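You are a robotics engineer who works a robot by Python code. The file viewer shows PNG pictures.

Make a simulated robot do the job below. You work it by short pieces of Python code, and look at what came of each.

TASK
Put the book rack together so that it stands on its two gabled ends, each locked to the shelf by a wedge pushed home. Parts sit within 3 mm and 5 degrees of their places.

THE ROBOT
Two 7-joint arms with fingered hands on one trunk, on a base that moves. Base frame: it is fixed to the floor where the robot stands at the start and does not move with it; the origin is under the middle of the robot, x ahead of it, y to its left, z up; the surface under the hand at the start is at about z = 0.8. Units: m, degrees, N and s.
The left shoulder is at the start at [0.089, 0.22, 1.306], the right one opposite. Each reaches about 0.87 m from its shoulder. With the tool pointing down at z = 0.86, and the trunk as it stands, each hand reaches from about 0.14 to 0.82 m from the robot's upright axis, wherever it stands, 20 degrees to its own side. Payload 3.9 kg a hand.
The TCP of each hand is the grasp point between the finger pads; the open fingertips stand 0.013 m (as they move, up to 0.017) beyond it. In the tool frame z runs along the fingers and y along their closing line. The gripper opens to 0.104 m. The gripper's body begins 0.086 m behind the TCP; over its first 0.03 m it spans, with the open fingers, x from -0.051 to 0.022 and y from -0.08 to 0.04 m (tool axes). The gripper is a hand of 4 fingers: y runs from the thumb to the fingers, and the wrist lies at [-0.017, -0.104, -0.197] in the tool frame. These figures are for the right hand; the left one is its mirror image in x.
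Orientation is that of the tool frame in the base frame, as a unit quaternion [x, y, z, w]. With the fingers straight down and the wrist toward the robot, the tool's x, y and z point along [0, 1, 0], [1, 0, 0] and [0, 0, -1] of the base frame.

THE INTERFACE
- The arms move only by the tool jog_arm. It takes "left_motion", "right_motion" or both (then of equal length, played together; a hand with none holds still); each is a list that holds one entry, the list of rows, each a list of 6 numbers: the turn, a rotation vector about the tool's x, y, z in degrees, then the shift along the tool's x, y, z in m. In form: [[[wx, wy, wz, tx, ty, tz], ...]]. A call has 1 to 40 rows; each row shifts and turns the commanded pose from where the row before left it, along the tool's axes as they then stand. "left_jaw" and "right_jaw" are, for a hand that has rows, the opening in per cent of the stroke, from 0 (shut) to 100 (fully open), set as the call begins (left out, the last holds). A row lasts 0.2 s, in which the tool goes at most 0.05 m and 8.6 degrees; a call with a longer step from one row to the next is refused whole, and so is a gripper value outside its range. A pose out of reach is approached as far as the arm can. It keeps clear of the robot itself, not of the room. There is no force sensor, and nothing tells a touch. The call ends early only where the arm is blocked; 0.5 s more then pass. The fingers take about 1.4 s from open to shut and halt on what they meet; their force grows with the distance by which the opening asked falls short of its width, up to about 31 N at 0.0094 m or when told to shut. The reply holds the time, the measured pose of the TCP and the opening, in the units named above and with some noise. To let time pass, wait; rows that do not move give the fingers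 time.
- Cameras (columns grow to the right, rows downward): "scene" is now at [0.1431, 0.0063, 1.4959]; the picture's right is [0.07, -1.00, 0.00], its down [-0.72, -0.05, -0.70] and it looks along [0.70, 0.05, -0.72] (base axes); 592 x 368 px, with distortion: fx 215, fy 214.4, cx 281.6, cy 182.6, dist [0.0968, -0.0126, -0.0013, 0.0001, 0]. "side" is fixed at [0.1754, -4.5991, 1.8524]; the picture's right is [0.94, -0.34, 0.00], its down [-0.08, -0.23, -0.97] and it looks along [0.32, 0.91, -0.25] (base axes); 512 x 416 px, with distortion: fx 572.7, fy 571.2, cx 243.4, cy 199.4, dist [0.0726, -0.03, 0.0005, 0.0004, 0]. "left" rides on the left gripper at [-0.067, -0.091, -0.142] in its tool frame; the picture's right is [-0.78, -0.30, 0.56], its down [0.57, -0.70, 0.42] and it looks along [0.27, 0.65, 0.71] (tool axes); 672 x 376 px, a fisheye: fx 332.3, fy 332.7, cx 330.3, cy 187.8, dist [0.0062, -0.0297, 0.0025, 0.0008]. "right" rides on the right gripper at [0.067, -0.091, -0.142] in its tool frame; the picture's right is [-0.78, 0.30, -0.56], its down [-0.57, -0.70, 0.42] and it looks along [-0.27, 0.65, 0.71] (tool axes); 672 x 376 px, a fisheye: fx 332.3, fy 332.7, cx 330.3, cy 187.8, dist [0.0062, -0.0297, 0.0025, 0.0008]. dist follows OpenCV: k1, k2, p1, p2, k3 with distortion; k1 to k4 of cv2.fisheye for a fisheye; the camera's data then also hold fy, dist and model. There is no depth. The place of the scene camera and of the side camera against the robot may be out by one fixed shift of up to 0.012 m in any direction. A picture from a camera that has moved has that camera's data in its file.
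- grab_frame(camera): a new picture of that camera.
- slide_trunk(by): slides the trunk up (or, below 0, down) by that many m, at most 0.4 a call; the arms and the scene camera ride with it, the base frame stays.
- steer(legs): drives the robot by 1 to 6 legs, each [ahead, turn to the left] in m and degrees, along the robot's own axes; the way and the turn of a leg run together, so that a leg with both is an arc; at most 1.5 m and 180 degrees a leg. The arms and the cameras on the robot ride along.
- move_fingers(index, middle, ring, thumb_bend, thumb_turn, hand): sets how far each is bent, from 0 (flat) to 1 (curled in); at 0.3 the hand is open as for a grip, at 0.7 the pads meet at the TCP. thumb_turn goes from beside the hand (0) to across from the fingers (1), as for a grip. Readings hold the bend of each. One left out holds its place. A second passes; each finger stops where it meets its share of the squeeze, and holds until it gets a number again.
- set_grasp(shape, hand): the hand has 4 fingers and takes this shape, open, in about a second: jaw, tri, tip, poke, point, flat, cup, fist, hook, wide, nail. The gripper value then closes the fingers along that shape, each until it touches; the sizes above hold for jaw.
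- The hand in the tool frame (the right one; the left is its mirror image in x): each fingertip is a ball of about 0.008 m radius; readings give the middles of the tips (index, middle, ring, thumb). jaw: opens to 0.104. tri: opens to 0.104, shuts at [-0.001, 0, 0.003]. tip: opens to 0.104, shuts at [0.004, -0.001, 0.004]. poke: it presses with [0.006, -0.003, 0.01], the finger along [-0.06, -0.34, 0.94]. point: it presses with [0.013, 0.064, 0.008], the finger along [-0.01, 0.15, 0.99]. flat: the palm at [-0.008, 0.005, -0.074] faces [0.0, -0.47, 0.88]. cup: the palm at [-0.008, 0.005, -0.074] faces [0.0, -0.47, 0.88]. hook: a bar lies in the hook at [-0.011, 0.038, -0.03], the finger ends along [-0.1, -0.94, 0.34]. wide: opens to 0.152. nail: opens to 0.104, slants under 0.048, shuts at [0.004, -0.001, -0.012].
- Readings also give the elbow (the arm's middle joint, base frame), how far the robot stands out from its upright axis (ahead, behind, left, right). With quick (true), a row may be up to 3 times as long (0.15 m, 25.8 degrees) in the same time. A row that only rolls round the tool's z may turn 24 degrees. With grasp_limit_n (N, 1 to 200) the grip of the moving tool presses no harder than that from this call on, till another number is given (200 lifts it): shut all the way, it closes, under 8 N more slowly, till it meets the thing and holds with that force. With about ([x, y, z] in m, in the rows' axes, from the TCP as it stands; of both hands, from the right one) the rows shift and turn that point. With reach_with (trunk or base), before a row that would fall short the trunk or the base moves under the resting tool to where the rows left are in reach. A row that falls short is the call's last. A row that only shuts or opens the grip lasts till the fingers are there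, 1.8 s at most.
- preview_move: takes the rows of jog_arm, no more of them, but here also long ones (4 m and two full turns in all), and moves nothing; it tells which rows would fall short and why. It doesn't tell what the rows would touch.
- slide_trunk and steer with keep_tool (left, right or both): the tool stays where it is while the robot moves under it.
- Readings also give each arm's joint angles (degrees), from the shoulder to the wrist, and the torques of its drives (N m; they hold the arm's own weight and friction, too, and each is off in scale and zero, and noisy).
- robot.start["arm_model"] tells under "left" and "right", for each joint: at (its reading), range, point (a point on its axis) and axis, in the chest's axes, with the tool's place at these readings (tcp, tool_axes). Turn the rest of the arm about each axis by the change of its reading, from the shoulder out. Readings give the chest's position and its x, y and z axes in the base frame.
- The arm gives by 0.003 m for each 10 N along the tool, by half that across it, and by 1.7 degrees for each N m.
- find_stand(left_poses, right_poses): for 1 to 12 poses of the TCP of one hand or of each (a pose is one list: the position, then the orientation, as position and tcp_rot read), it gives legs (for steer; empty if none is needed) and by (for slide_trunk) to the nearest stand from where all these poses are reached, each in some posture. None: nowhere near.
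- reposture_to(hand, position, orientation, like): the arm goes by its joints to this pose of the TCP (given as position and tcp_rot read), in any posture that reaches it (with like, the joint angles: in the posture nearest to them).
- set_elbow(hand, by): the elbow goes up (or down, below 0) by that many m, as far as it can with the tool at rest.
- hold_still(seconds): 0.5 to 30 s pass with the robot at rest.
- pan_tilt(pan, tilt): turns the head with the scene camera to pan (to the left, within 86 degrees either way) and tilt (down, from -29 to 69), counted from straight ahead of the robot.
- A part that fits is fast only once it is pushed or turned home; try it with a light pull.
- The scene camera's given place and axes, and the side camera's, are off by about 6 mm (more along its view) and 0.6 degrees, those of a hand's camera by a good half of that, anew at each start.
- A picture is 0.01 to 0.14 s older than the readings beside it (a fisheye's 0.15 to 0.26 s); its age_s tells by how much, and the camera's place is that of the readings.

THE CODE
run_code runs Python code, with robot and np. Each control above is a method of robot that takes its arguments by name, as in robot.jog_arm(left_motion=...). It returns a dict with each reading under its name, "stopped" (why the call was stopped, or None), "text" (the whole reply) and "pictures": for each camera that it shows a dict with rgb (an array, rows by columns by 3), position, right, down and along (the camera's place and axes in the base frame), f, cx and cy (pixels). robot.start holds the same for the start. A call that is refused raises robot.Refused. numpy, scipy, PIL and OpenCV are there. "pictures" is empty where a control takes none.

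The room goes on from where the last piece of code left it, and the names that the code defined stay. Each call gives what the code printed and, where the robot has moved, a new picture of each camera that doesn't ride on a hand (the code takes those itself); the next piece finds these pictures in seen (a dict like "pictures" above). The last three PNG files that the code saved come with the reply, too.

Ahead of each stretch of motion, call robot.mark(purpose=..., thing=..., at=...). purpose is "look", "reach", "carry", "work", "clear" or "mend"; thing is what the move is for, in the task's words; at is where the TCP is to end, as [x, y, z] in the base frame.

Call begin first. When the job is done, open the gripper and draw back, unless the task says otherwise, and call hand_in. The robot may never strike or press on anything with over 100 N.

Request:
begin()

```text
The code runs in /workdir/runs/start0.
clock: 0.0
left_position: [0.5728, 0.1169, 1.1322]
left_tcp_rot: [0.707, 0.707, -0.001, 0.0]
left_gripper_width: 0.1035
left_shape: jaw
left_bend: [0.3, 0.3, 0.3, 0.3, 0.98]
left_fingertips: [[-0.0125, 0.0591, 0.0029], [0.0109, 0.0601, 0.0035], [0.0349, 0.0598, 0.0003], [0.0002, -0.0599, 0.0014]]
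left_joint angles: [64.4, 65.1, -60.5, 124.6, 51.4, -80.2, 74.7]
left_joint torques: [13.97, 4.8, 7.79, 0.9, -1.49, 0.13, -0.21]
left_elbow: [0.2874, 0.4318, 1.2882]
right_position: [0.4591, -0.3011, 1.111]
right_tcp_rot: [0.707, 0.707, 0.0, -0.001]
right_gripper_width: 0.1035
right_shape: jaw
right_bend: [0.3, 0.3, 0.3, 0.3, 0.98]
right_fingertips: [[0.0124, 0.0592, 0.0029], [-0.0112, 0.0595, 0.004], [-0.0349, 0.0586, 0.0003], [-0.0003, -0.06, 0.0016]]
right_joint angles: [1.9, 146.4, -24.3, 143.8, 45.7, -14.6, 96.1]
right_joint torques: [7.04, 6.47, 4.56, -4.06, -0.28, -0.04, 0.11]
right_elbow: [0.0922, -0.3931, 1.5306]
trunk travel left (down, up): [-0.747, 0.193]
robot x, y, heading: [0.0029, 0.0003, 0.2]
stands out: [0.651, 0.235, 0.496, 0.467]
chest position: [0.001, -0.0001, 1.296]
chest axes: [[1.0, 0.0, -0.0002], [0.0, 1.0, 0.0], [0.0002, 0.0, 1.0]]
head pan, tilt: [3.9, 45.8]
at 0 s; pictures: scene, side
```

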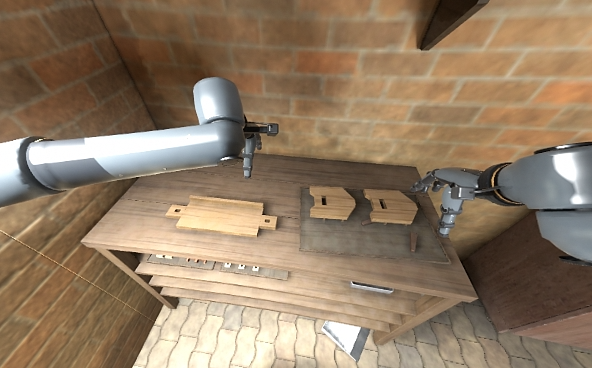

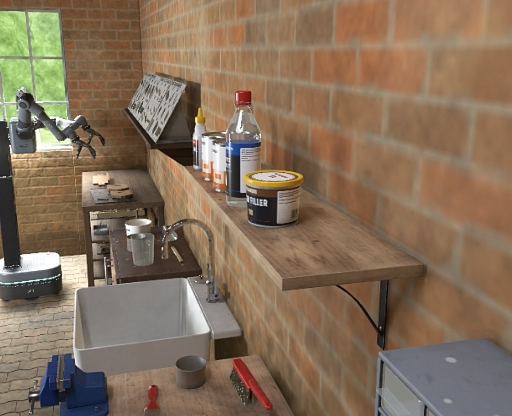

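```python
import cv2, numpy as np
from PIL import Image
print(robot.start.keys())
print(robot.start['arm_model'])
P={}
for c in ['scene','left','right','side']:
    r=robot.grab_frame(camera=c)
    print(r.keys() if c=='scene' else '')
    p=r['pictures'][c]; P[c]=p
    print(c,{k:v for k,v in p.items() if k!='rgb'})
im=P['scene']['rgb']
Image.fromarray(im[165:285,150:470]).resize((1600,600),Image.BICUBIC).save('a.png')
Image.fromarray(P['left']['rgb']).resize((1344,752),Image.BICUBIC).save('b.png')
Image.fromarray(P['right']['rgb']).resize((1344,752),Image.BICUBIC).save('c.png')
```

```text
dict_keys(['stopped', 'text', 'clock', 'left_position', 'left_tcp_rot', 'left_gripper_width', 'left_shape', 'left_bend', 'left_fingertips', 'left_joint angles', 'left_joint torques', 'left_elbow', 'right_position', 'right_tcp_rot', 'right_gripper_width', 'right_shape', 'right_bend', 'right_fingertips', 'right_joint angles', 'right_joint torques', 'right_elbow', 'trunk travel left (down, up)', 'robot x, y, heading', 'stands out', 'chest position', 'chest axes', 'head pan, tilt', 'pictures', 'arm_model'])
{'left': {'at': [64.45, 65.14, -60.53, 124.64, 51.38, -80.16, 74.71], 'range': [[-66.0, 170.0], [-23.0, 147.0], [-147.0, 147.0], [2.0, 144.0], [-164.0, 164.0], [-115.0, 115.0], [-172.0, 172.0]], 'point': [[0.0698, 0.1536, 0.0001], [0.0883, 0.2196, 0.0112], [0.1407, 0.2886, 0.0063], [0.2868, 0.4314, -0.0055], [0.349, 0.337, -0.005], [0.4684, 0.1331, 0.0354], [0.5015, 0.1331, -0.0085]], 'axis': [[0.0, -0.9553, -0.2955], [0.4312, -0.2666, 0.862], [-0.6042, -0.7948, 0.0565], [-0.0458, -0.0361, -0.9983], [-0.311, 0.9502, -0.0201], [-0.7703, -0.2644, -0.5803], [-0.6017, -0.0001, 0.7987]], 'slides': [False, False, False, False, False, False, False], 'tcp': [0.5729, 0.1163, -0.1611], 'tool_axes':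 [[-0.0006, 1.0, -0.0003], [1.0, 0.0006, -0.0001], [-0.0001, -0.0003, -1.0]]}, 'right': {'at': [1.89, 146.4, -24.3, 143.81, 45.68, -14.57, 96.14], 'range': [[-66.0, 170.0], [-23.0, 147.0], [-147.0, 147.0], [2.0, 144.0], [-164.0, 164.0], [-115.0, 115.0], [-172.0, 172.0]], 'point': [[0.0698, -0.1535, 0.0001], [0.0705, -0.223, 0.0001], [0.0687, -0.271, 0.0723], [0.0919, -0.393, 0.2349], [0.1748, -0.3835, 0.1587], [0.3537, -0.3191, 0.0126], [0.3868, -0.3192, -0.0313]], 'axis': [[0.0, -0.9553, 0.2955], [-0.9994, -0.0098, -0.0317], [-0.021, -0.5535, 0.8326], [0.3879, 0.763, 0.517], [0.561, 0.2496, -0.7893], [0.7942, 0.1065, 0.5982], [0.6017, -0.0005, -0.7987]], 'slides': [False, False, False, False, False, False, False], 'tcp': [0.4582, -0.3024, -0.1839], 'tool_axes': [[0.0008, 1.0, -0.0001], [1.0, -0.0008, -0.0002], [-0.0002, -0.0001, -1.0]]}}
dict_keys(['stopped', 'text', 'taken', 'pictures'])
scene {'position': array([0.1431, 0.0063, 1.4959]), 'right': array([ 0.0686, -0.9976,  0.    ]), 'down': array([-0.7151, -0.0491, -0.6973]), 'along': array([ 0.6956,  0.0479, -0.7168]), 'f': 215.0, 'cx': 281.6, 'cy': 182.6, 'fy': 214.4, 'dist': array([ 0.0968, -0.0126, -0.0013,  0.0001,  0.    ]), 'model': 'radial', 'age_s': 0.112}

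left {'position': array([0.4817, 0.0489, 1.2743]), 'right': array([-0.2968, -0.7761, -0.5564]), 'down': array([-0.7026,  0.572 , -0.4232]), 'along': array([ 0.6467,  0.2653, -0.7151]), 'f': 332.3, 'cx': 330.3, 'cy': 187.8, 'fy': 332.7, 'dist': array([ 0.0062, -0.0297,  0.0025,  0.0008]), 'model': 'fisheye', 'age_s': 0.198}

right {'position': array([ 0.3671, -0.2363,  1.2524]), 'right': array([ 0.2953, -0.776 ,  0.5573]), 'down': array([-0.7016, -0.572 , -0.4248]), 'along': array([ 0.6485, -0.2656, -0.7134]), 'f': 332.3, 'cx': 330.3, 'cy': 187.8, 'fy': 332.7, 'dist': array([ 0.0062, -0.0297,  0.0025,  0.0008]), 'model': 'fisheye', 'age_s': 0.224}

side {'position': array([ 0.1754, -4.5991,  1.8524]), 'right': array([ 0.9421, -0.3354,  0.    ]), 'down': array([-0.0836, -0.2348, -0.9684]), 'along': array([ 0.3248,  0.9123, -0.2493]), 'f': 572.7, 'cx': 243.4, 'cy': 199.4, 'fy': 571.2, 'dist': array([ 0.0726, -0.03  ,  0.0005,  0.0004,  0.    ]), 'model': 'radial', 'age_s': 0.133}
at 0 s; pictures: a.png, b.png, c.png
```

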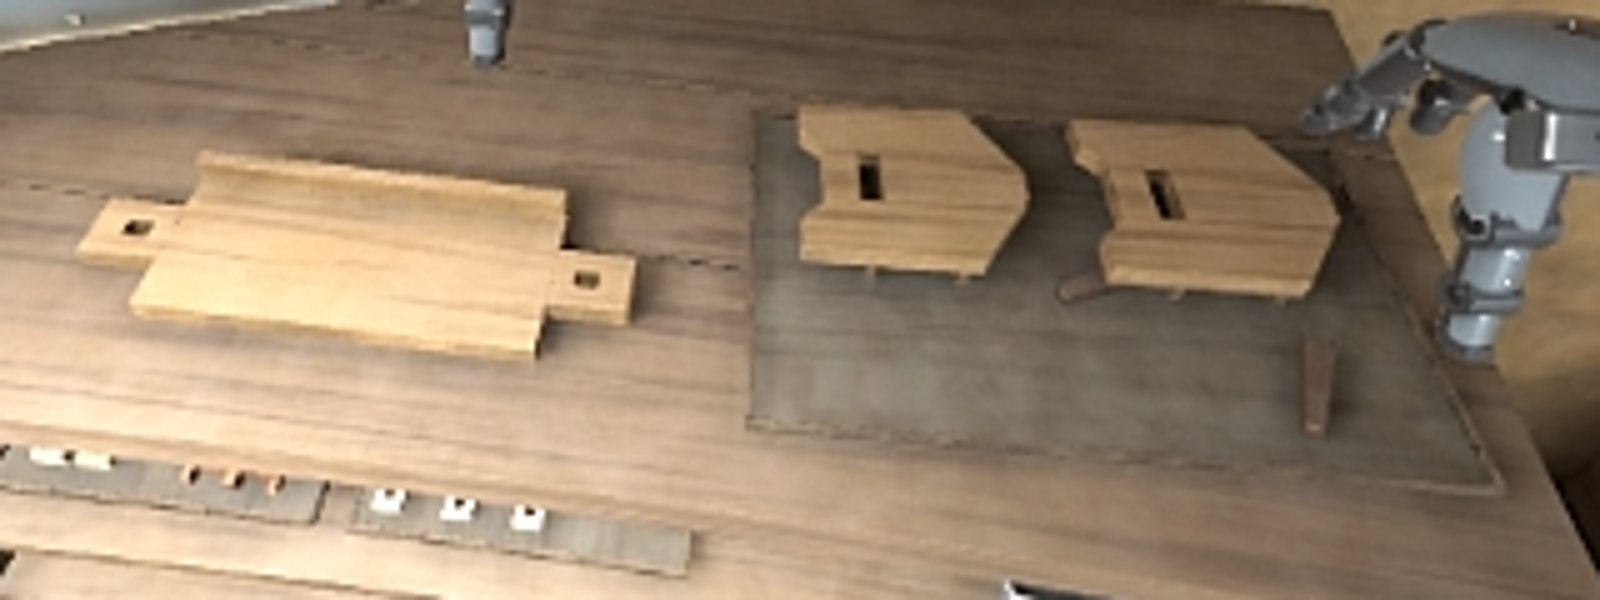

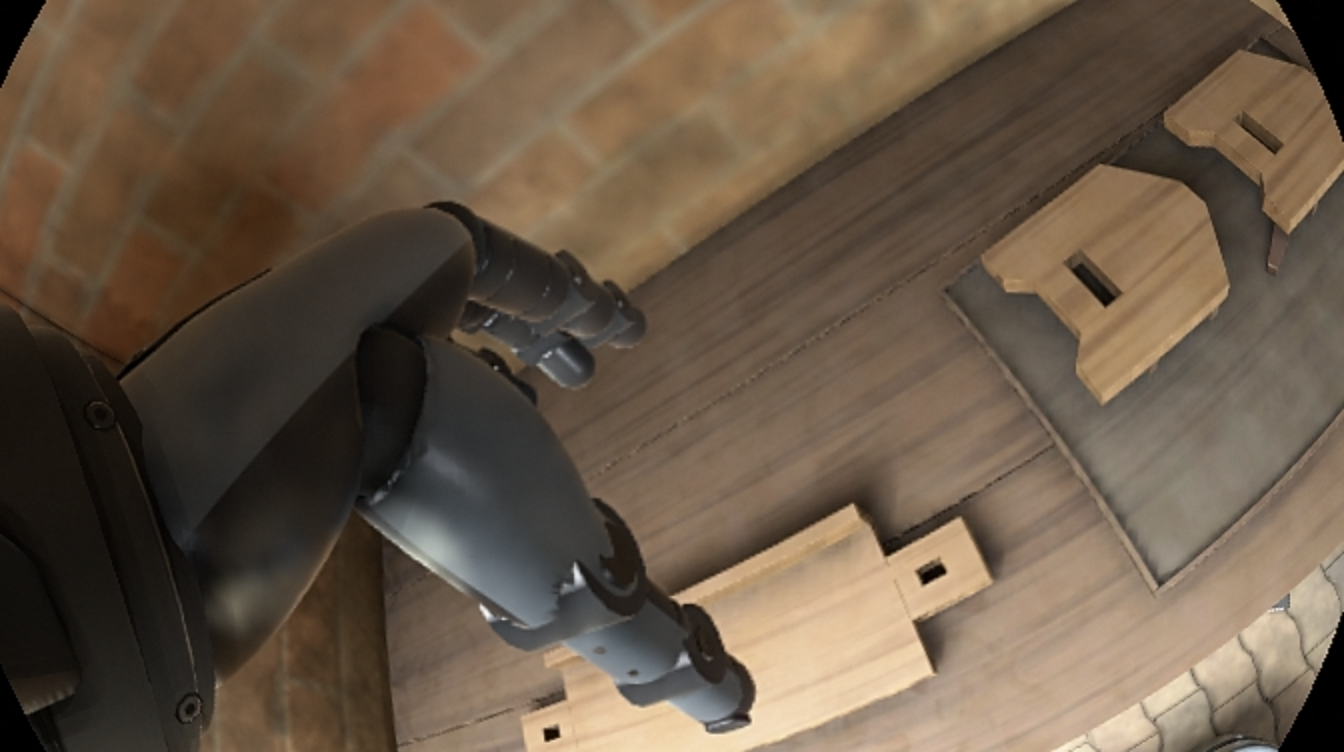

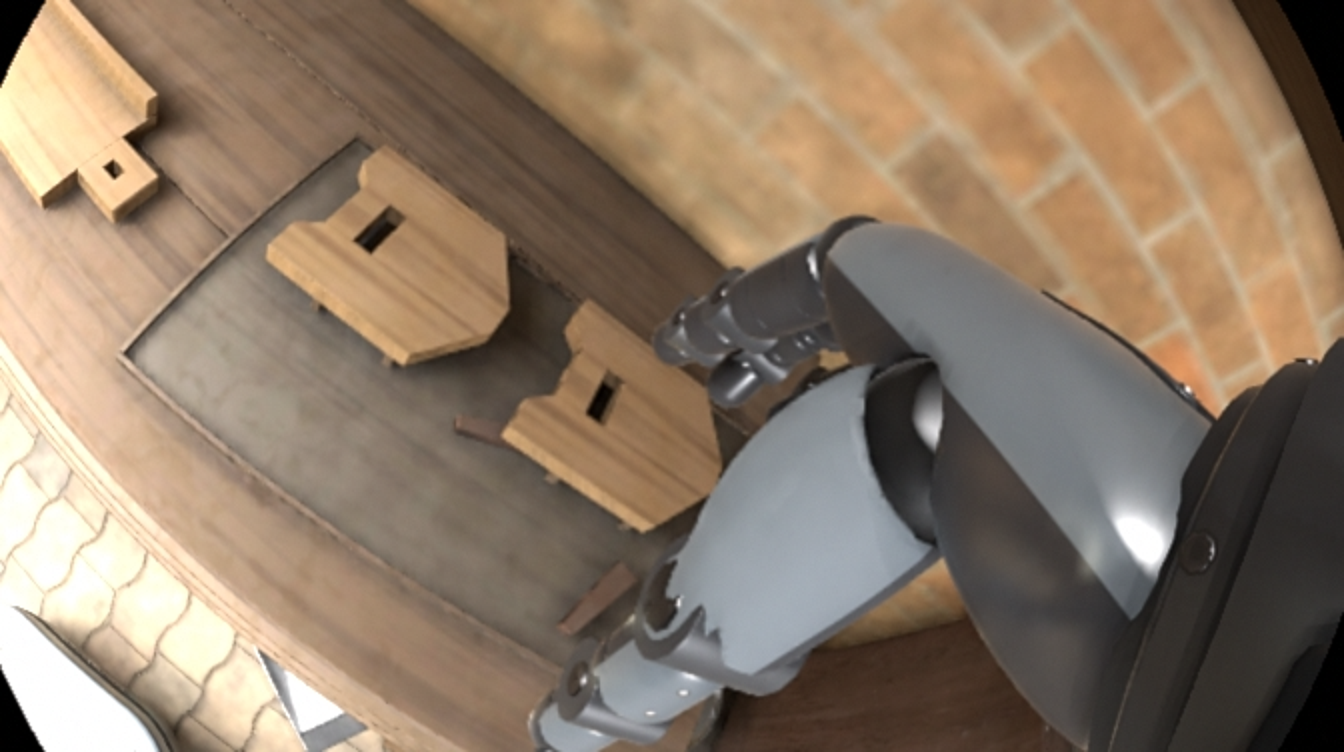

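```python
import cv2, numpy as np
from PIL import Image
from scipy.spatial.transform import Rotation as Rot
from scipy.optimize import least_squares
np.set_printoptions(precision=4,suppress=True,linewidth=150)
def Kmat(p): return np.array([[p['f'],0,p['cx']],[0,p.get('fy',p['f']),p['cy']],[0,0,1.]])
def Rc(p):
    R=np.array([p['right'],p['down'],p['along']],float).T
    u,s,vt=np.linalg.svd(R); return u@vt
def proj(p,X):
    X=np.atleast_2d(np.array(X,float)); Xc=(X-p['position'])@Rc(p)
    d=np.array(p['dist'],float)
    if p['model']=='fisheye':
        r=np.hypot(Xc[:,0],Xc[:,1]); th=np.arctan2(r,Xc[:,2])
        td=th*(1+d[0]*th**2+d[1]*th**4+d[2]*th**6+d[3]*th**8)
        s=td/np.maximum(r,1e-12); x=Xc[:,0]*s; y=Xc[:,1]*s
    else:
        a=Xc[:,0]/Xc[:,2]; b=Xc[:,1]/Xc[:,2]; r2=a*a+b*b
        k=1+d[0]*r2+d[1]*r2**2+d[4]*r2**3
        x=a*k+2*d[2]*a*b+d[3]*(r2+2*a*a); y=b*k+d[2]*(r2+2*b*b)+2*d[3]*a*b
    return np.stack([p['f']*x+p['cx'],p['fy']*y+p['cy']],1)
def ray(p,uv):
    uv=np.atleast_2d(np.array(uv,float)); d=np.array(p['dist'],float)
    if p['model']=='fisheye':
        x=(uv[:,0]-p['cx'])/p['f']; y=(uv[:,1]-p['cy'])/p['fy']; td=np.hypot(x,y); th=td.copy()
        for i in range(30):
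            f=th*(1+d[0]*th**2+d[1]*th**4+d[2]*th**6+d[3]*th**8)-td
            g=1+3*d[0]*th**2+5*d[1]*th**4+7*d[2]*th**6+9*d[3]*th**8
            th=th-f/g
        s=np.sin(th)/np.maximum(td,1e-12); v=np.stack([x*s,y*s,np.cos(th)],1)
    else:
        n=cv2.undistortPointsIter(uv.reshape(-1,1,2),Kmat(p),d,None,None,(3,100,1e-10)).reshape(-1,2)
        v=np.c_[n,np.ones(len(n))]; v/=np.linalg.norm(v,axis=1)[:,None]
    return v@Rc(p).T
def onz(p,uv,z):
    v=ray(p,uv); t=(z-p['position'][2])/v[:,2]; return p['position']+v*t[:,None]
def tri(obs):
    A=np.zeros((3,3));b=np.zeros(3)
    for p,uv in obs:
        v=ray(p,uv)[0]; M=np.eye(3)-np.outer(v,v); A+=M; b+=M@p['position']
    X=np.linalg.solve(A,b)
    return X,[np.round(proj(p,X)[0]-np.array(uv),1) for p,uv in obs]
def grab(c,n=6):
    ims=[]
    for i in range(n):
        p=robot.grab_frame(camera=c)['pictures'][c]; ims.append(p['rgb'].astype(float))
    p=dict(p); p['rgb']=np.clip(np.mean(ims,0)+.5,0,255).astype(np.uint8); return p
def crop(p,x0,y0,x1,y1,s,name=None,grid=10,pts=None,lines=None,gain=1.0):
    im=p['rgb'][y0:y1,x0:x1]
    im=cv2.resize(im,None,fx=s,fy=s,interpolation=cv2.INTER_CUBIC)
    if gain!=1: im=np.clip(255*(im/255.)**(1/gain),0,255).astype(np.uint8)
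    im=np.ascontiguousarray(im)
    T=lambda u,v:(int(round((u-x0+.5)*s-.5)),int(round((v-y0+.5)*s-.5)))
    if grid:
        for u in range((x0//grid+1)*grid,x1,grid):
            a=T(u,y0); cv2.line(im,(a[0],0),(a[0],8),(0,255,255),1); cv2.putText(im,str(u),(a[0]-12,20),0,.38,(0,255,255),1)
        for v in range((y0//grid+1)*grid,y1,grid):
            a=T(x0,v); cv2.line(im,(0,a[1]),(8,a[1]),(0,255,255),1); cv2.putText(im,str(v),(10,a[1]+4),0,.38,(0,255,255),1)
    if pts is not None:
        for u,v in pts: cv2.circle(im,T(u,v),2,(255,0,0),-1)
    if lines is not None:
        for L in lines:
            cv2.polylines(im,[np.array([T(u,v) for u,v in L],np.int32)],False,(0,255,0),1,cv2.LINE_AA)
    if name: Image.fromarray(im).save(name)
    return im
P0={c:grab(c,8) for c in ['scene','left','right','side']}
crop(P0['left'],250,230,520,376,5,'a.png')
crop(P0['left'],460,10,672,230,5,'b.png')
crop(P0['right'],110,50,380,340,4,'c.png')
```

```text
at 0 s; pictures: a.png, b.png, c.png
```

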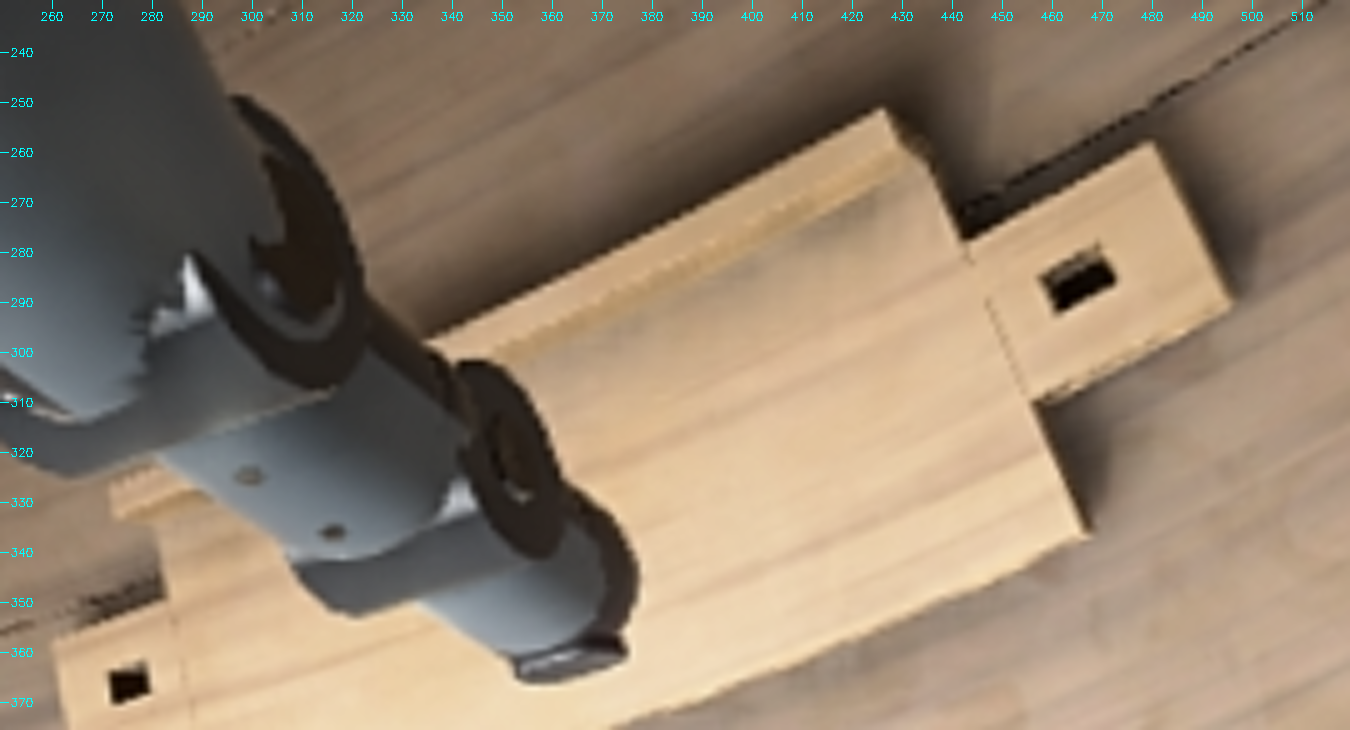

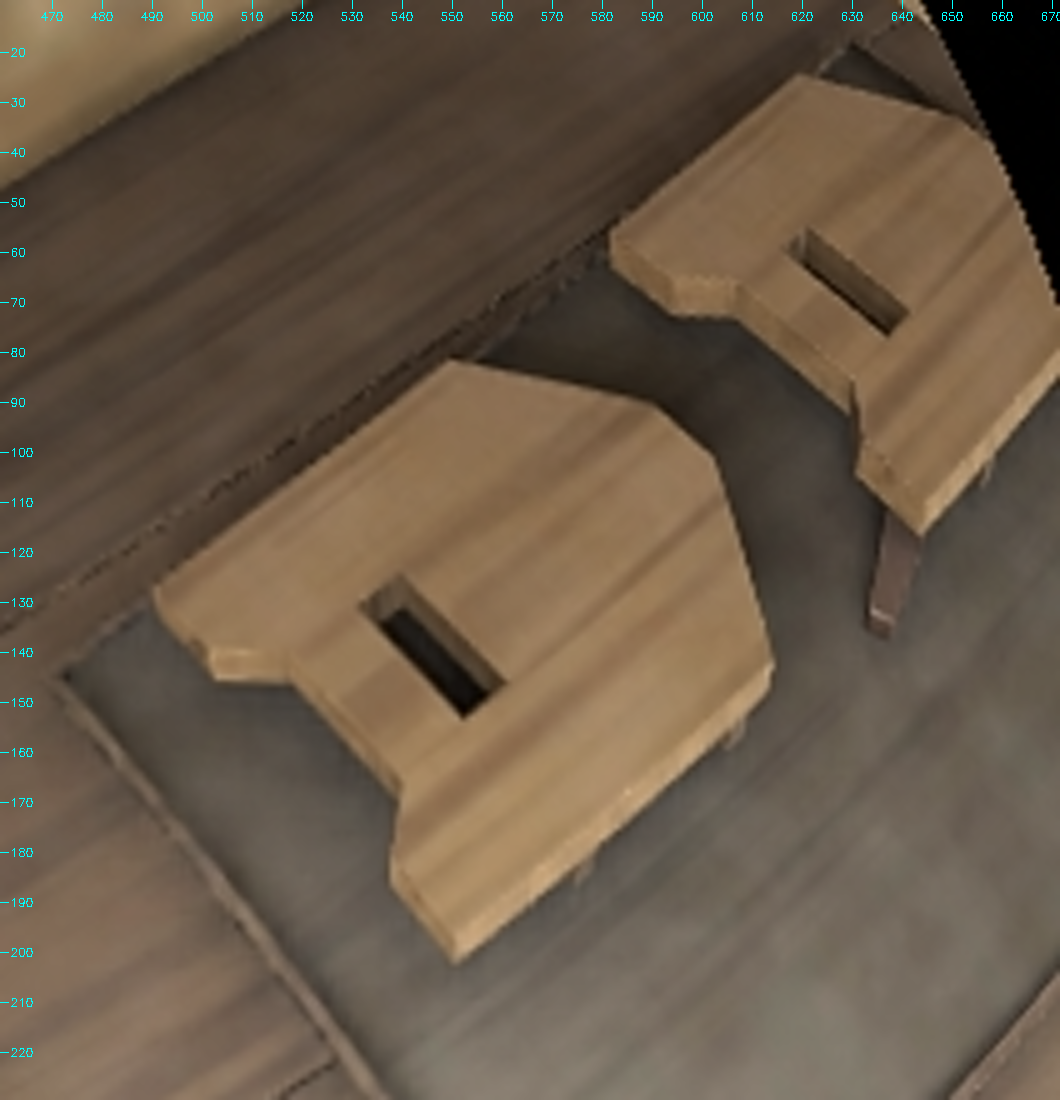

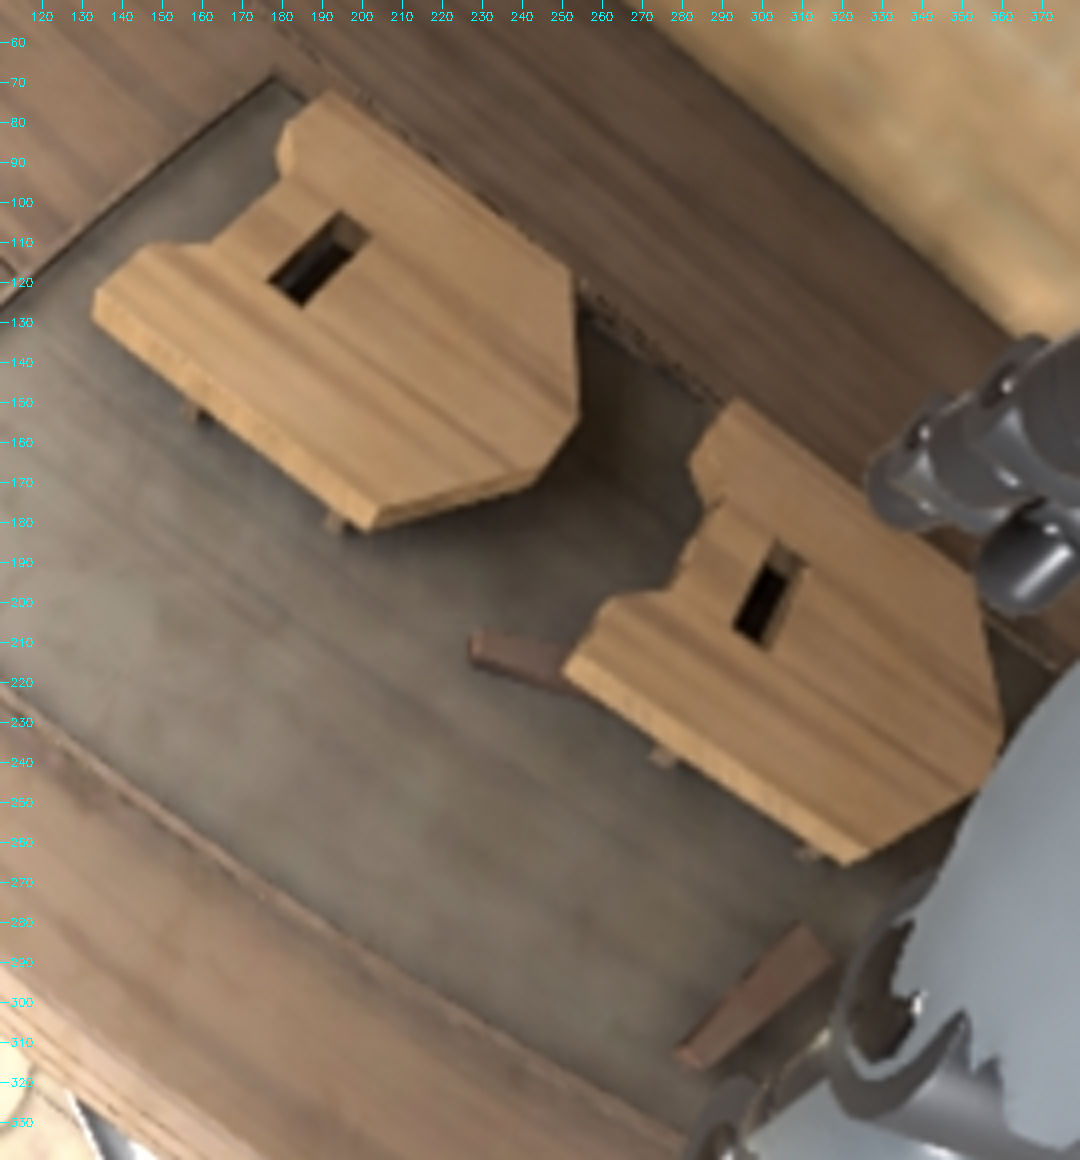

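```python
crop(P0['right'],0,0,130,130,8,'a.png')
crop(P0['scene'],290,175,460,270,9,'b.png')
crop(P0['scene'],155,180,290,250,10,'c.png')
```

```text
at 0 s; pictures: a.png, b.png, c.png
```

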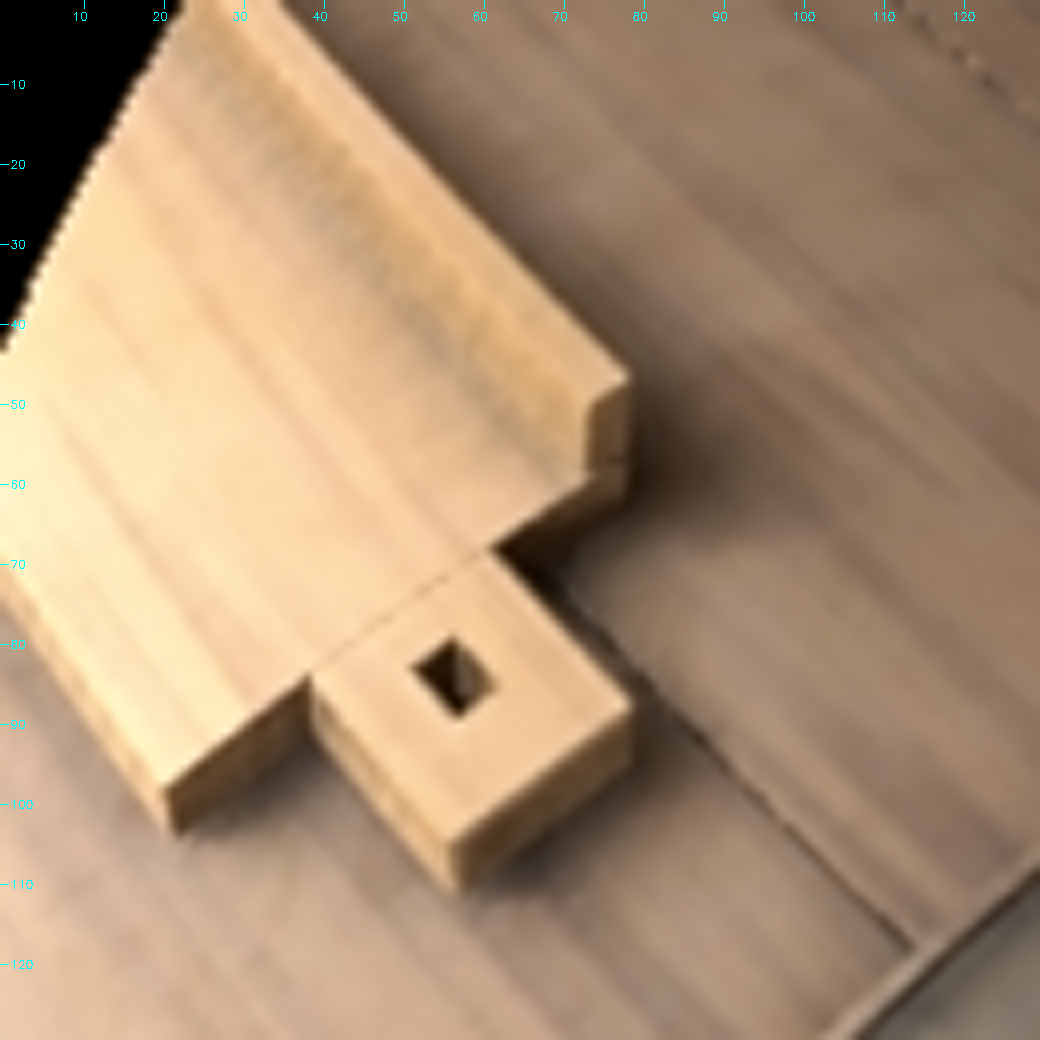

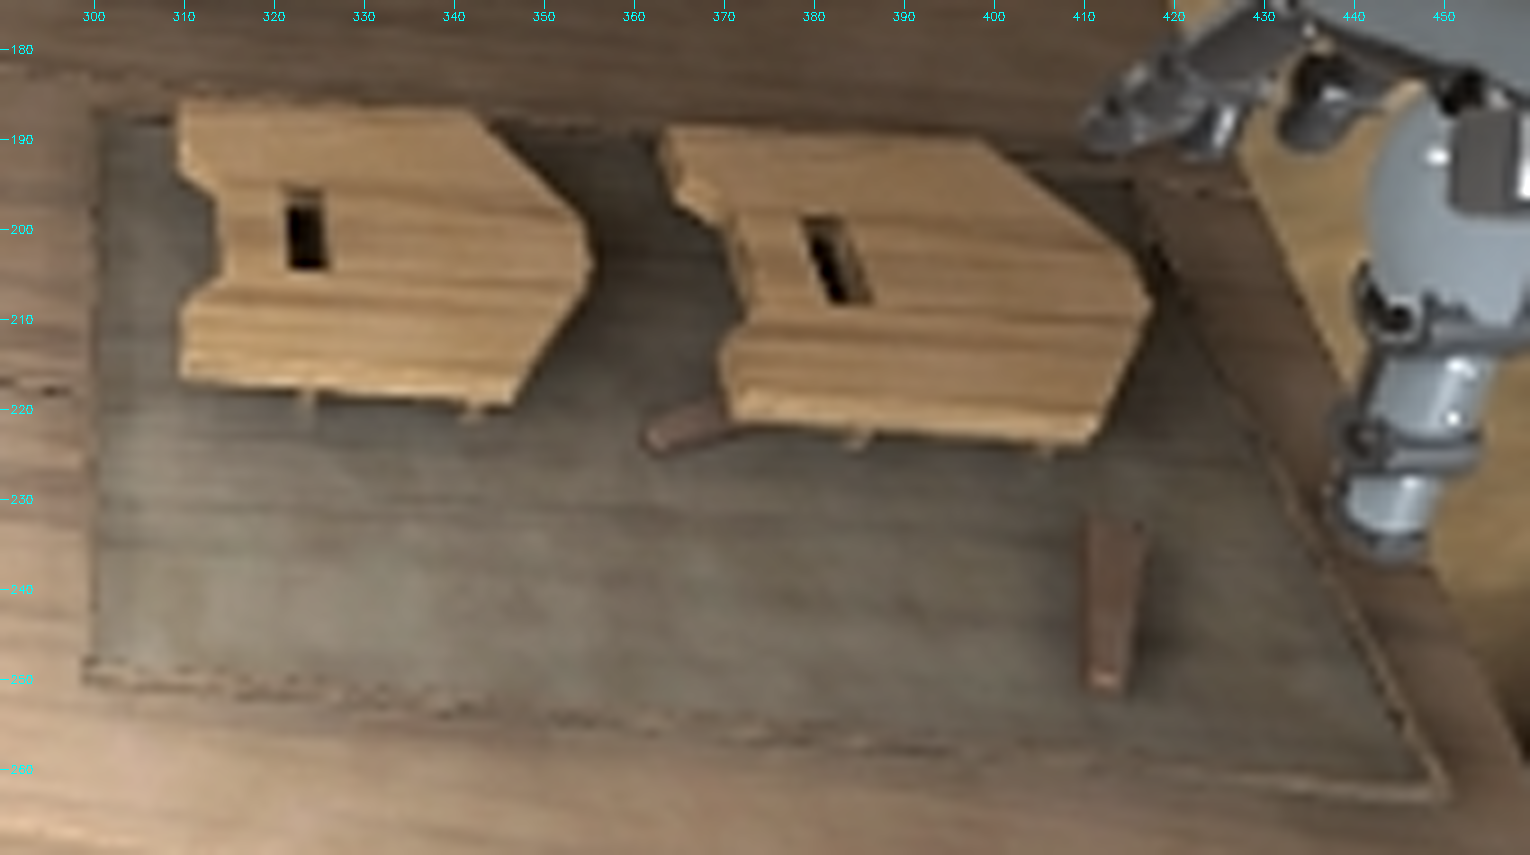

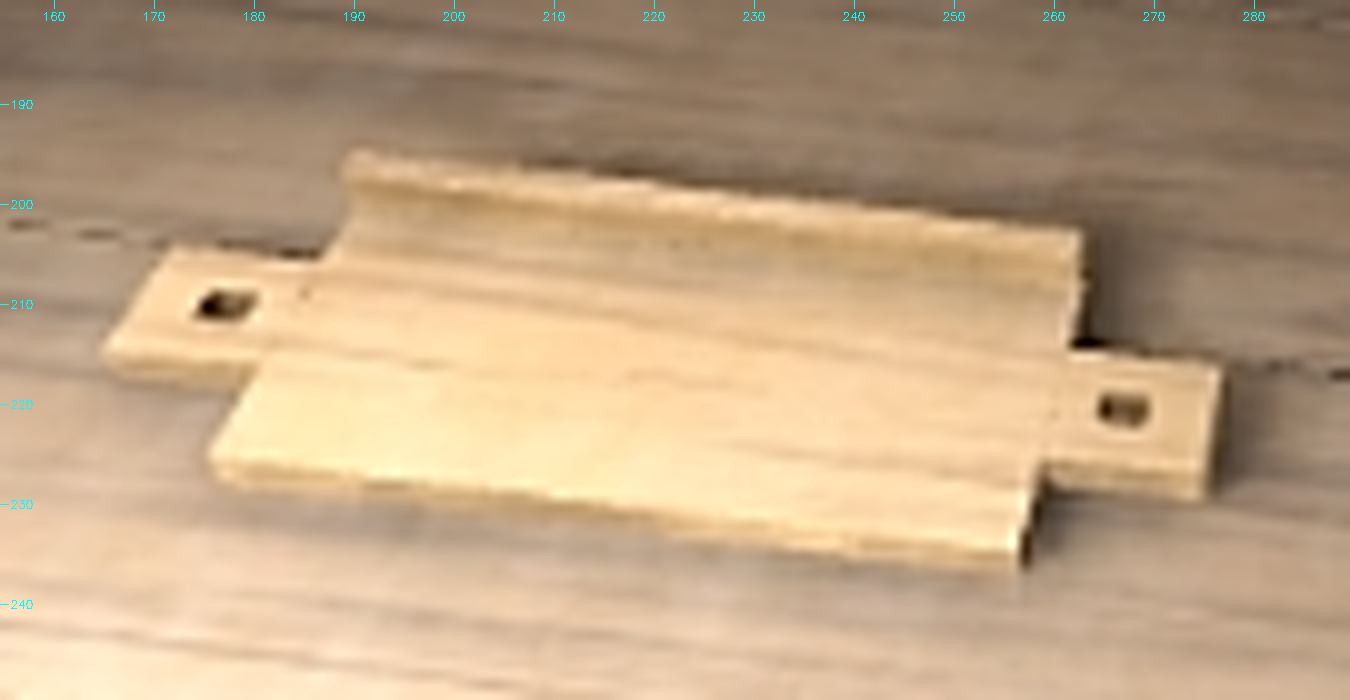

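```python
crop(P0['side'],70,160,170,220,14,'a.png')
```

```text
at 0 s; pictures: a.png
```

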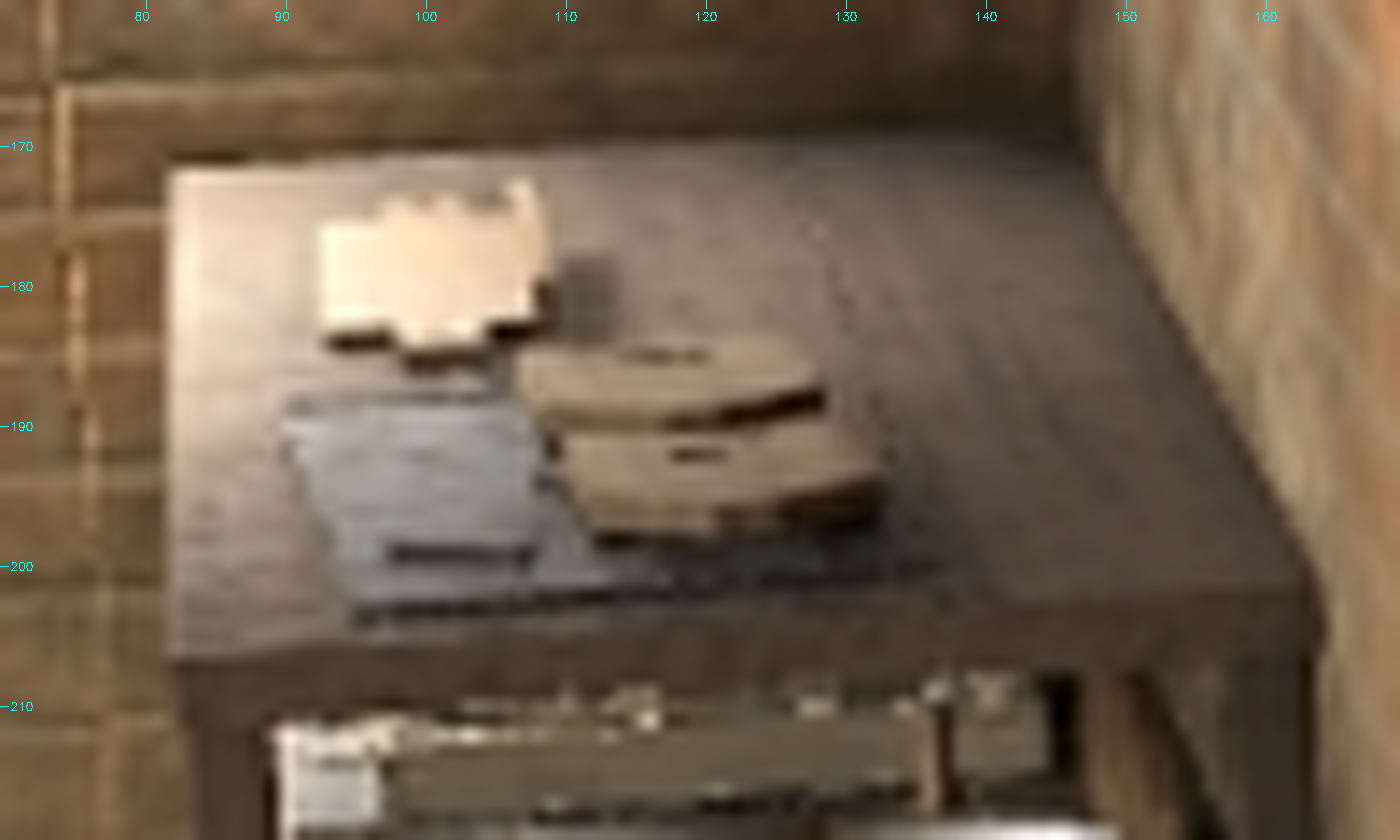

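```python
def C(x0,y0,s): return lambda X,Y:(x0+(X+.5)/s-.5,y0+(Y+.5)/s-.5)
La=C(250,230,5);Lb=C(460,10,5);Rc_=C(110,50,4);Ra=C(0,0,8);Sb=C(290,175,9);Sc=C(155,180,10)
obs={
'tR_far':dict(left=La(1153,142),right=Ra(633,704),scene=Sc(1223,366)),
'tR_near':dict(left=La(1232,297),right=Ra(453,847),scene=Sc(1208,470)),
'rR_near':dict(left=La(1030,399),right=Ra(311,675),scene=Sc(1040,460)),
'rR_far':dict(left=La(965,243),right=Ra(493,547),scene=Sc(1070,349)),
'hR_in_far':dict(left=La(1040,274),right=Ra(453,636)),
'hR_out_far':dict(left=La(1100,244),right=Ra(495,683)),
'hR_out_near':dict(left=La(1117,281),right=Ra(458,718)),
'hR_in_near':dict(left=La(1057,313),right=Ra(412,668)),
'sR_near':dict(left=La(1090,533),right=Ra(165,793),scene=Sc(1020,540)),
'rail_far':dict(left=La(884,107),right=Ra(631,375),scene=Sc(1084,230)),
'rail_near':dict(left=La(900,147),right=Ra(590,404)),
'tL_far':dict(left=La(54,641),scene=Sc(172,246)),
'rL_far':dict(left=La(167,598),scene=Sc(325,260)),
'railL_far':dict(left=La(108,484),scene=Sc(350,150)),
'A_foot_far':dict(left=Lb(153,591),right=Rc_(326,88),scene=Sb(178,101)),
'A_sh_far':dict(left=Lb(451,359),right=Rc_(573,270),scene=Sb(470,110)),
'A_top_far':dict(left=Lb(655,404),right=Rc_(581,415),scene=Sb(583,222)),
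'A_top_near':dict(left=Lb(714,456),right=Rc_(535,472),scene=Sb(594,262)),
'A_sh_near':dict(left=Lb(774,661),right=Rc_(372,510),scene=Sb(519,385)),
'A_foot_near':dict(left=Lb(456,938),right=Rc_(97,293),scene=Sb(181,358)),
'A_m_lo_far':dict(left=Lb(358,603),right=Rc_(340,208),scene=Sb(283,188)),
'A_m_hi_far':dict(left=Lb(401,572),right=Rc_(373,235),scene=Sb(324,189)),
'A_m_hi_near':dict(left=Lb(509,683),right=Rc_(302,309),scene=Sb(329,271)),
'A_m_lo_near':dict(left=Lb(464,718),right=Rc_(267,281),scene=Sb(287,270)),
'B_foot_far':dict(left=Lb(611,230),right=Rc_(735,397),scene=Sb(665,127)),
'B_sh_far':dict(left=Lb(801,72),right=Rc_(975,576),scene=Sb(982,139)),
'B_sh_near':dict(right=Rc_(850,848),scene=Sb(1103,424)),
'B_foot_near':dict(left=Lb(922,511),right=Rc_(570,652),scene=Sb(733,397)),
'B_m_lo_far':dict(left=Lb(783,247),right=Rc_(777,537),scene=Sb(802,216)),
'B_m_hi_far':dict(left=Lb(808,226),right=Rc_(810,560),scene=Sb(842,216)),
'B_m_hi_near':dict(left=Lb(912,311),right=Rc_(766,652),scene=Sb(875,306)),
'B_m_lo_near':dict(left=Lb(888,336),right=Rc_(732,630),scene=Sb(832,304)),
'tray_far_L':dict(left=Lb(55,677),right=Rc_(273,72),scene=Sb(93,112)),
'tray_near_L':dict(left=(1157/2,594/2),right=(119/2,356/2),scene=Sb(83,679)),
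'w1_tip':dict(left=Lb(880,617),right=Rc_(479,645),scene=Sb(655,434)),
'w2_tip':dict(right=Rc_(692,1055),scene=Sb(1105,678)),
'w2_h1':dict(right=Rc_(804,923),scene=Sb(1088,517)),
'w2_h2':dict(right=Rc_(832,960),scene=Sb(1146,521)),
}
for k,o in obs.items():
    X,e=tri([(P0[c],uv) for c,uv in o.items()]); print(k,X,e)
```

```text
tR_far [0.6221 0.0567 0.815 ] [array([-0. ,  2.1]), array([ 1.6, -1.4]), array([0.2, 0.3])]
tR_near [0.5717 0.0585 0.8179] [array([0.4, 1.3]), array([ 1.8, -2.4]), array([0. , 0.8])]
rR_near [0.5775 0.1213 0.8139] [array([0.2, 2.2]), array([ 1.6, -1. ]), array([0. , 0.1])]
rR_far [0.628  0.117  0.8137] [array([0.2, 1.9]), array([ 1.3, -0.9]), array([0.1, 0. ])]
hR_in_far [0.6065 0.1025 0.8147] [array([0.4, 2.7]), array([ 1.9, -1.1])]
hR_out_far [0.6042 0.0836 0.816 ] [array([0.4, 2.6]), array([ 1.9, -1.1])]
hR_out_near [0.5935 0.0846 0.8136] [array([0.4, 2.3]), array([ 1.6, -1. ])]
hR_in_near [0.5946 0.1035 0.814 ] [array([0.4, 2.4]), array([ 1.7, -1. ])]
sR_near [0.5359 0.1214 0.8205] [array([0.2, 1. ]), array([ 1.7, -2.9]), array([0.1, 1.2])]
rail_far [0.6679 0.1154 0.8373] [array([0.3, 2. ]), array([ 1.5, -1. ]), array([0. , 0.1])]
rail_near [0.6562 0.1168 0.8353] [array([0.3, 1.6]), array([ 1.2, -0.7])]
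tL_far [0.6552 0.4754 0.8172] [array([0.8, 0.2]), array([-0.3, -0.3])]
rL_far [0.6506 0.4141 0.8195] [array([1.3, 0.2]), array([-0.4, -0.4])]
railL_far [0.6949 0.4161 0.834 ] [array([1. , 0.2]), array([-0.3, -0.4])]
A_foot_far [ 0.7774 -0.0706  0.8328] [array([-0.2,  3. ]), array([ 1.1, -1. ]), array([ 0.6, -0.2])]
A_sh_far [ 0.779  -0.2083  0.8325] [array([-0.7,  2.7]), array([ 0.4, -2.1]), array([1.4, 0.2])]
A_top_far [ 0.7155 -0.2484  0.8325] [array([-0.3,  3.2]), array([ 0.5, -2. ]), array([ 1.3, -0.1])]
A_top_near [ 0.6848 -0.2465  0.8349] [array([0.4, 4. ]), array([ 3. , -5.3]), array([1.1, 1.1])]
A_sh_near [ 0.623  -0.2056  0.8345] [array([0.1, 4.2]), array([ 2.1, -2.9]), array([1. , 0.1])]
A_foot_near [ 0.6263 -0.0698  0.8329] [array([-1. ,  3.5]), array([ 1.6, -2.4]), array([1.1, 0.4])]
A_m_lo_far [ 0.7275 -0.1169  0.8327] [array([-0.1,  3.8]), array([ 1.3, -1.1]), array([ 0.7, -0.4])]
A_m_hi_far [ 0.727  -0.1351  0.8327] [array([-0.1,  3.5]), array([ 1.3, -1.5]), array([ 0.8, -0.2])]
A_m_hi_near [ 0.6762 -0.1343  0.8338] [array([-0.7,  3.1]), array([ 1.3, -2.5]), array([1.1, 0.4])]
A_m_lo_near [ 0.677  -0.1161  0.8328] [array([-0.6,  3.1]), array([ 1.3, -2.1]), array([0.9, 0.2])]
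B_foot_far [ 0.7774 -0.2981  0.8313] [array([-0.4,  3.7]), array([-0.1, -2.7]), array([ 2. , -0.2])]
B_sh_far [ 0.7738 -0.4335  0.8359] [array([-0. ,  2.6]), array([-0.9, -3.4]), array([2.5, 0.1])]
B_sh_near [ 0.6116 -0.4202  0.8435] [array([-0.3, -3.3]), array([1.2, 1.2])]
B_foot_near [ 0.6243 -0.293   0.8317] [array([-0.2,  3.4]), array([ 0.8, -4. ]), array([1.8, 0.5])]
B_m_lo_far [ 0.7259 -0.3443  0.8324] [array([0. , 3.5]), array([ 0.2, -2.9]), array([ 1.8, -0.1])]
B_m_hi_far [ 0.7249 -0.3606  0.8342] [array([-0.1,  3.1]), array([-0.1, -3.1]), array([2. , 0.1])]
B_m_hi_near [ 0.6737 -0.3602  0.8345] [array([0. , 3.1]), array([ 0.3, -4. ]), array([2. , 0.5])]
B_m_lo_near [ 0.6751 -0.3444  0.8318] [array([-0.1,  3. ]), array([ 0.4, -4. ]), array([1.9, 0.6])]
tray_far_L [ 0.7964 -0.033   0.8007] [array([-0.7,  2.4]), array([ 0.8, -1. ]), array([ 0.7, -0. ])]
tray_near_L [ 0.4953 -0.0307  0.8037] [array([-0.6,  2.5]), array([ 1.5, -2.5]), array([0.8, 0.6])]
w1_tip [ 0.6179 -0.2653  0.8093] [array([0. , 2.7]), array([ 1.4, -4. ]), array([1.2, 0.8])]
w2_tip [ 0.5145 -0.3974  0.8247] [array([-1.9, -4.4]), array([2.3, 1.4])]
w2_h1 [ 0.598  -0.4313  0.7977] [array([-1.2, -4.5]), array([2.1, 1.6])]
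w2_h2 [ 0.5698 -0.4266  0.8405] [array([-2.3, -5.6]), array([2.9, 1.8])]
at 0 s; pictures: none, as the robot has not moved
```

```python
def adj(p,d):
    # d: rotvec(3, rad) and shift(3) in camera axes
    q=dict(p); R=Rc(p); R2=R@Rot.from_rotvec(d[:3]).as_matrix()
    q['position']=p['position']+R@d[3:6]; q['right'],q['down'],q['along']=R2.T; return q
def Rz(a): c,s=np.cos(a),np.sin(a); return np.array([[c,-s,0],[s,c,0],[0,0,1]])
names=[k for k in obs if not k.startswith('w') and k!='A_top_near']
cams=['left','right','scene']
X0=np.array([tri([(P0[c],uv) for c,uv in obs[k].items()])[0] for k in names])
def res(x):
    D={c:adj(P0[c],x[6*i:6*i+6]) for i,c in enumerate(cams)}
    X=x[18:].reshape(-1,3); r=[]
    for k,Xk in zip(names,X):
        for c,uv in obs[k].items(): r+=list((proj(D[c],Xk)[0]-uv)/0.4)
    for i,c in enumerate(cams):
        s=(0.006,0.006) if c=='scene' else (0.004,0.003)
        r+=list(x[6*i:6*i+3]/s[0])+list(x[6*i+3:6*i+6]/s[1])
    for grp in ([k for k in names if k[:2] in('A_','B_')],[k for k in names if k[:2] in('tR','rR','hR','sR','tL','rL')]):
        z=X[[names.index(k) for k in grp],2]; r+=list((z-z.mean())/0.0003)
    return np.array(r)
s=least_squares(res,np.r_[np.zeros(18),X0.ravel()],loss='soft_l1',x_scale=0.01)
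print(s.cost); 
for i,c in enumerate(cams): print(c,np.degrees(s.x[6*i:6*i+3]),s.x[6*i+3:6*i+6]*1000)
XX=dict(zip(names,s.x[18:].reshape(-1,3)))
for k in names: print(k,XX[k])
CAL={c:s.x[6*i:6*i+6].copy() for i,c in enumerate(cams)}
```

```text
37.25270327348646
left [0.0288 0.1334 0.1607] [ 2.4255  2.8441 -0.9247]
right [-0.0114 -0.1702 -0.24  ] [ 0.8872 -7.0889  2.2769]
scene [0.0934 0.2959 0.0894] [-0.5333 -0.3861 -8.2569]
tR_far [0.6172 0.054  0.8249]
tR_near [0.5681 0.0569 0.8249]
rR_near [0.5736 0.1173 0.8248]
rR_far [0.6226 0.1129 0.8249]
hR_in_far [0.6024 0.0991 0.8249]
hR_out_far [0.6007 0.081  0.8249]
hR_out_near [0.5892 0.0815 0.8248]
hR_in_near [0.5905 0.1    0.8249]
sR_near [0.533  0.1194 0.8249]
rail_far [0.6618 0.1114 0.8473]
rail_near [0.6501 0.1129 0.8459]
tL_far [0.6499 0.4675 0.8249]
rL_far [0.6465 0.4094 0.8249]
railL_far [0.6881 0.4081 0.8426]
A_foot_far [ 0.7676 -0.0716  0.8447]
A_sh_far [ 0.7681 -0.2066  0.8446]
A_top_far [ 0.707  -0.2455  0.8446]
A_sh_near [ 0.6178 -0.2037  0.8446]
A_foot_near [ 0.6201 -0.0712  0.8446]
A_m_lo_far [ 0.7194 -0.1167  0.8447]
A_m_hi_far [ 0.7186 -0.1345  0.8446]
A_m_hi_near [ 0.6688 -0.1342  0.8446]
A_m_lo_near [ 0.6694 -0.1162  0.8446]
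B_foot_far [ 0.7664 -0.2946  0.8446]
B_sh_far [ 0.766  -0.4293  0.8447]
B_sh_near [ 0.6134 -0.4197  0.8446]
B_foot_near [ 0.617  -0.2894  0.8445]
B_m_lo_far [ 0.717  -0.3395  0.8446]
B_m_hi_far [ 0.7169 -0.3564  0.8447]
B_m_hi_near [ 0.6667 -0.3562  0.8446]
B_m_lo_near [ 0.6664 -0.3395  0.8446]
tray_far_L [ 0.7846 -0.0353  0.8146]
tray_near_L [ 0.4932 -0.0318  0.8124]
at 0 s; pictures: none, as the robot has not moved
```

```python
st=robot.start
def pose(r,h): return np.array(r[h+'_position'],float),Rot.from_quat(r[h+'_tcp_rot']).as_matrix()
def circ(p,c,r):
    v=c-p['position']; d=np.linalg.norm(v); v/=d; a=np.cross(v,[0,0,1.]); a/=np.linalg.norm(a); b=np.cross(v,a)
    t=np.linspace(0,2*np.pi,40); return proj(p,c+r*(np.outer(np.cos(t),a)+np.outer(np.sin(t),b)))
for h,n,box in (('left','a.png',(230,110,400,376)),('right','b.png',(250,110,420,376))):
    t,R=pose(st,h); tips=np.array(st[h+'_fingertips'])@R.T+t
    print(h,(P0[h]['position']-t)@R, R.T@Rc(P0[h]))
    crop(P0[h],*box,4,n,lines=[circ(P0[h],c,0.008) for c in tips],gain=1.5)
L=[]
for h in('left','right'):
    t,R=pose(st,h); tips=np.array(st[h+'_fingertips'])@R.T+t
    L+=[circ(P0['scene'],c,0.008) for c in tips]
a=crop(P0['scene'],200,90,300,200,7,None,lines=L); b=crop(P0['scene'],390,140,490,250,7,None,lines=L)
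Image.fromarray(np.hstack([a,b])).save('c.png')
for i in range(3):
    p=robot.grab_frame(camera='right'); print(p['pictures']['right']['position'],p['pictures']['right']['along'])
print(p['text'])
```

```text
left [-0.0682 -0.0913 -0.1419] [[-0.7753  0.5726  0.2663]
 [-0.296  -0.702   0.6477]
 [ 0.5579  0.4234  0.7138]]
right [ 0.065  -0.0922 -0.1412] [[-0.7752 -0.5727 -0.2666]
 [ 0.2945 -0.701   0.6495]
 [-0.5588  0.425   0.7121]]
[ 0.3671 -0.2363  1.2524] [ 0.6485 -0.2656 -0.7134]
[ 0.3671 -0.2363  1.2524] [ 0.6485 -0.2656 -0.7134]
[ 0.3671 -0.2363  1.2524] [ 0.6485 -0.2656 -0.7134]
taken
at 0 s; pictures: a.png, b.png, c.png
```

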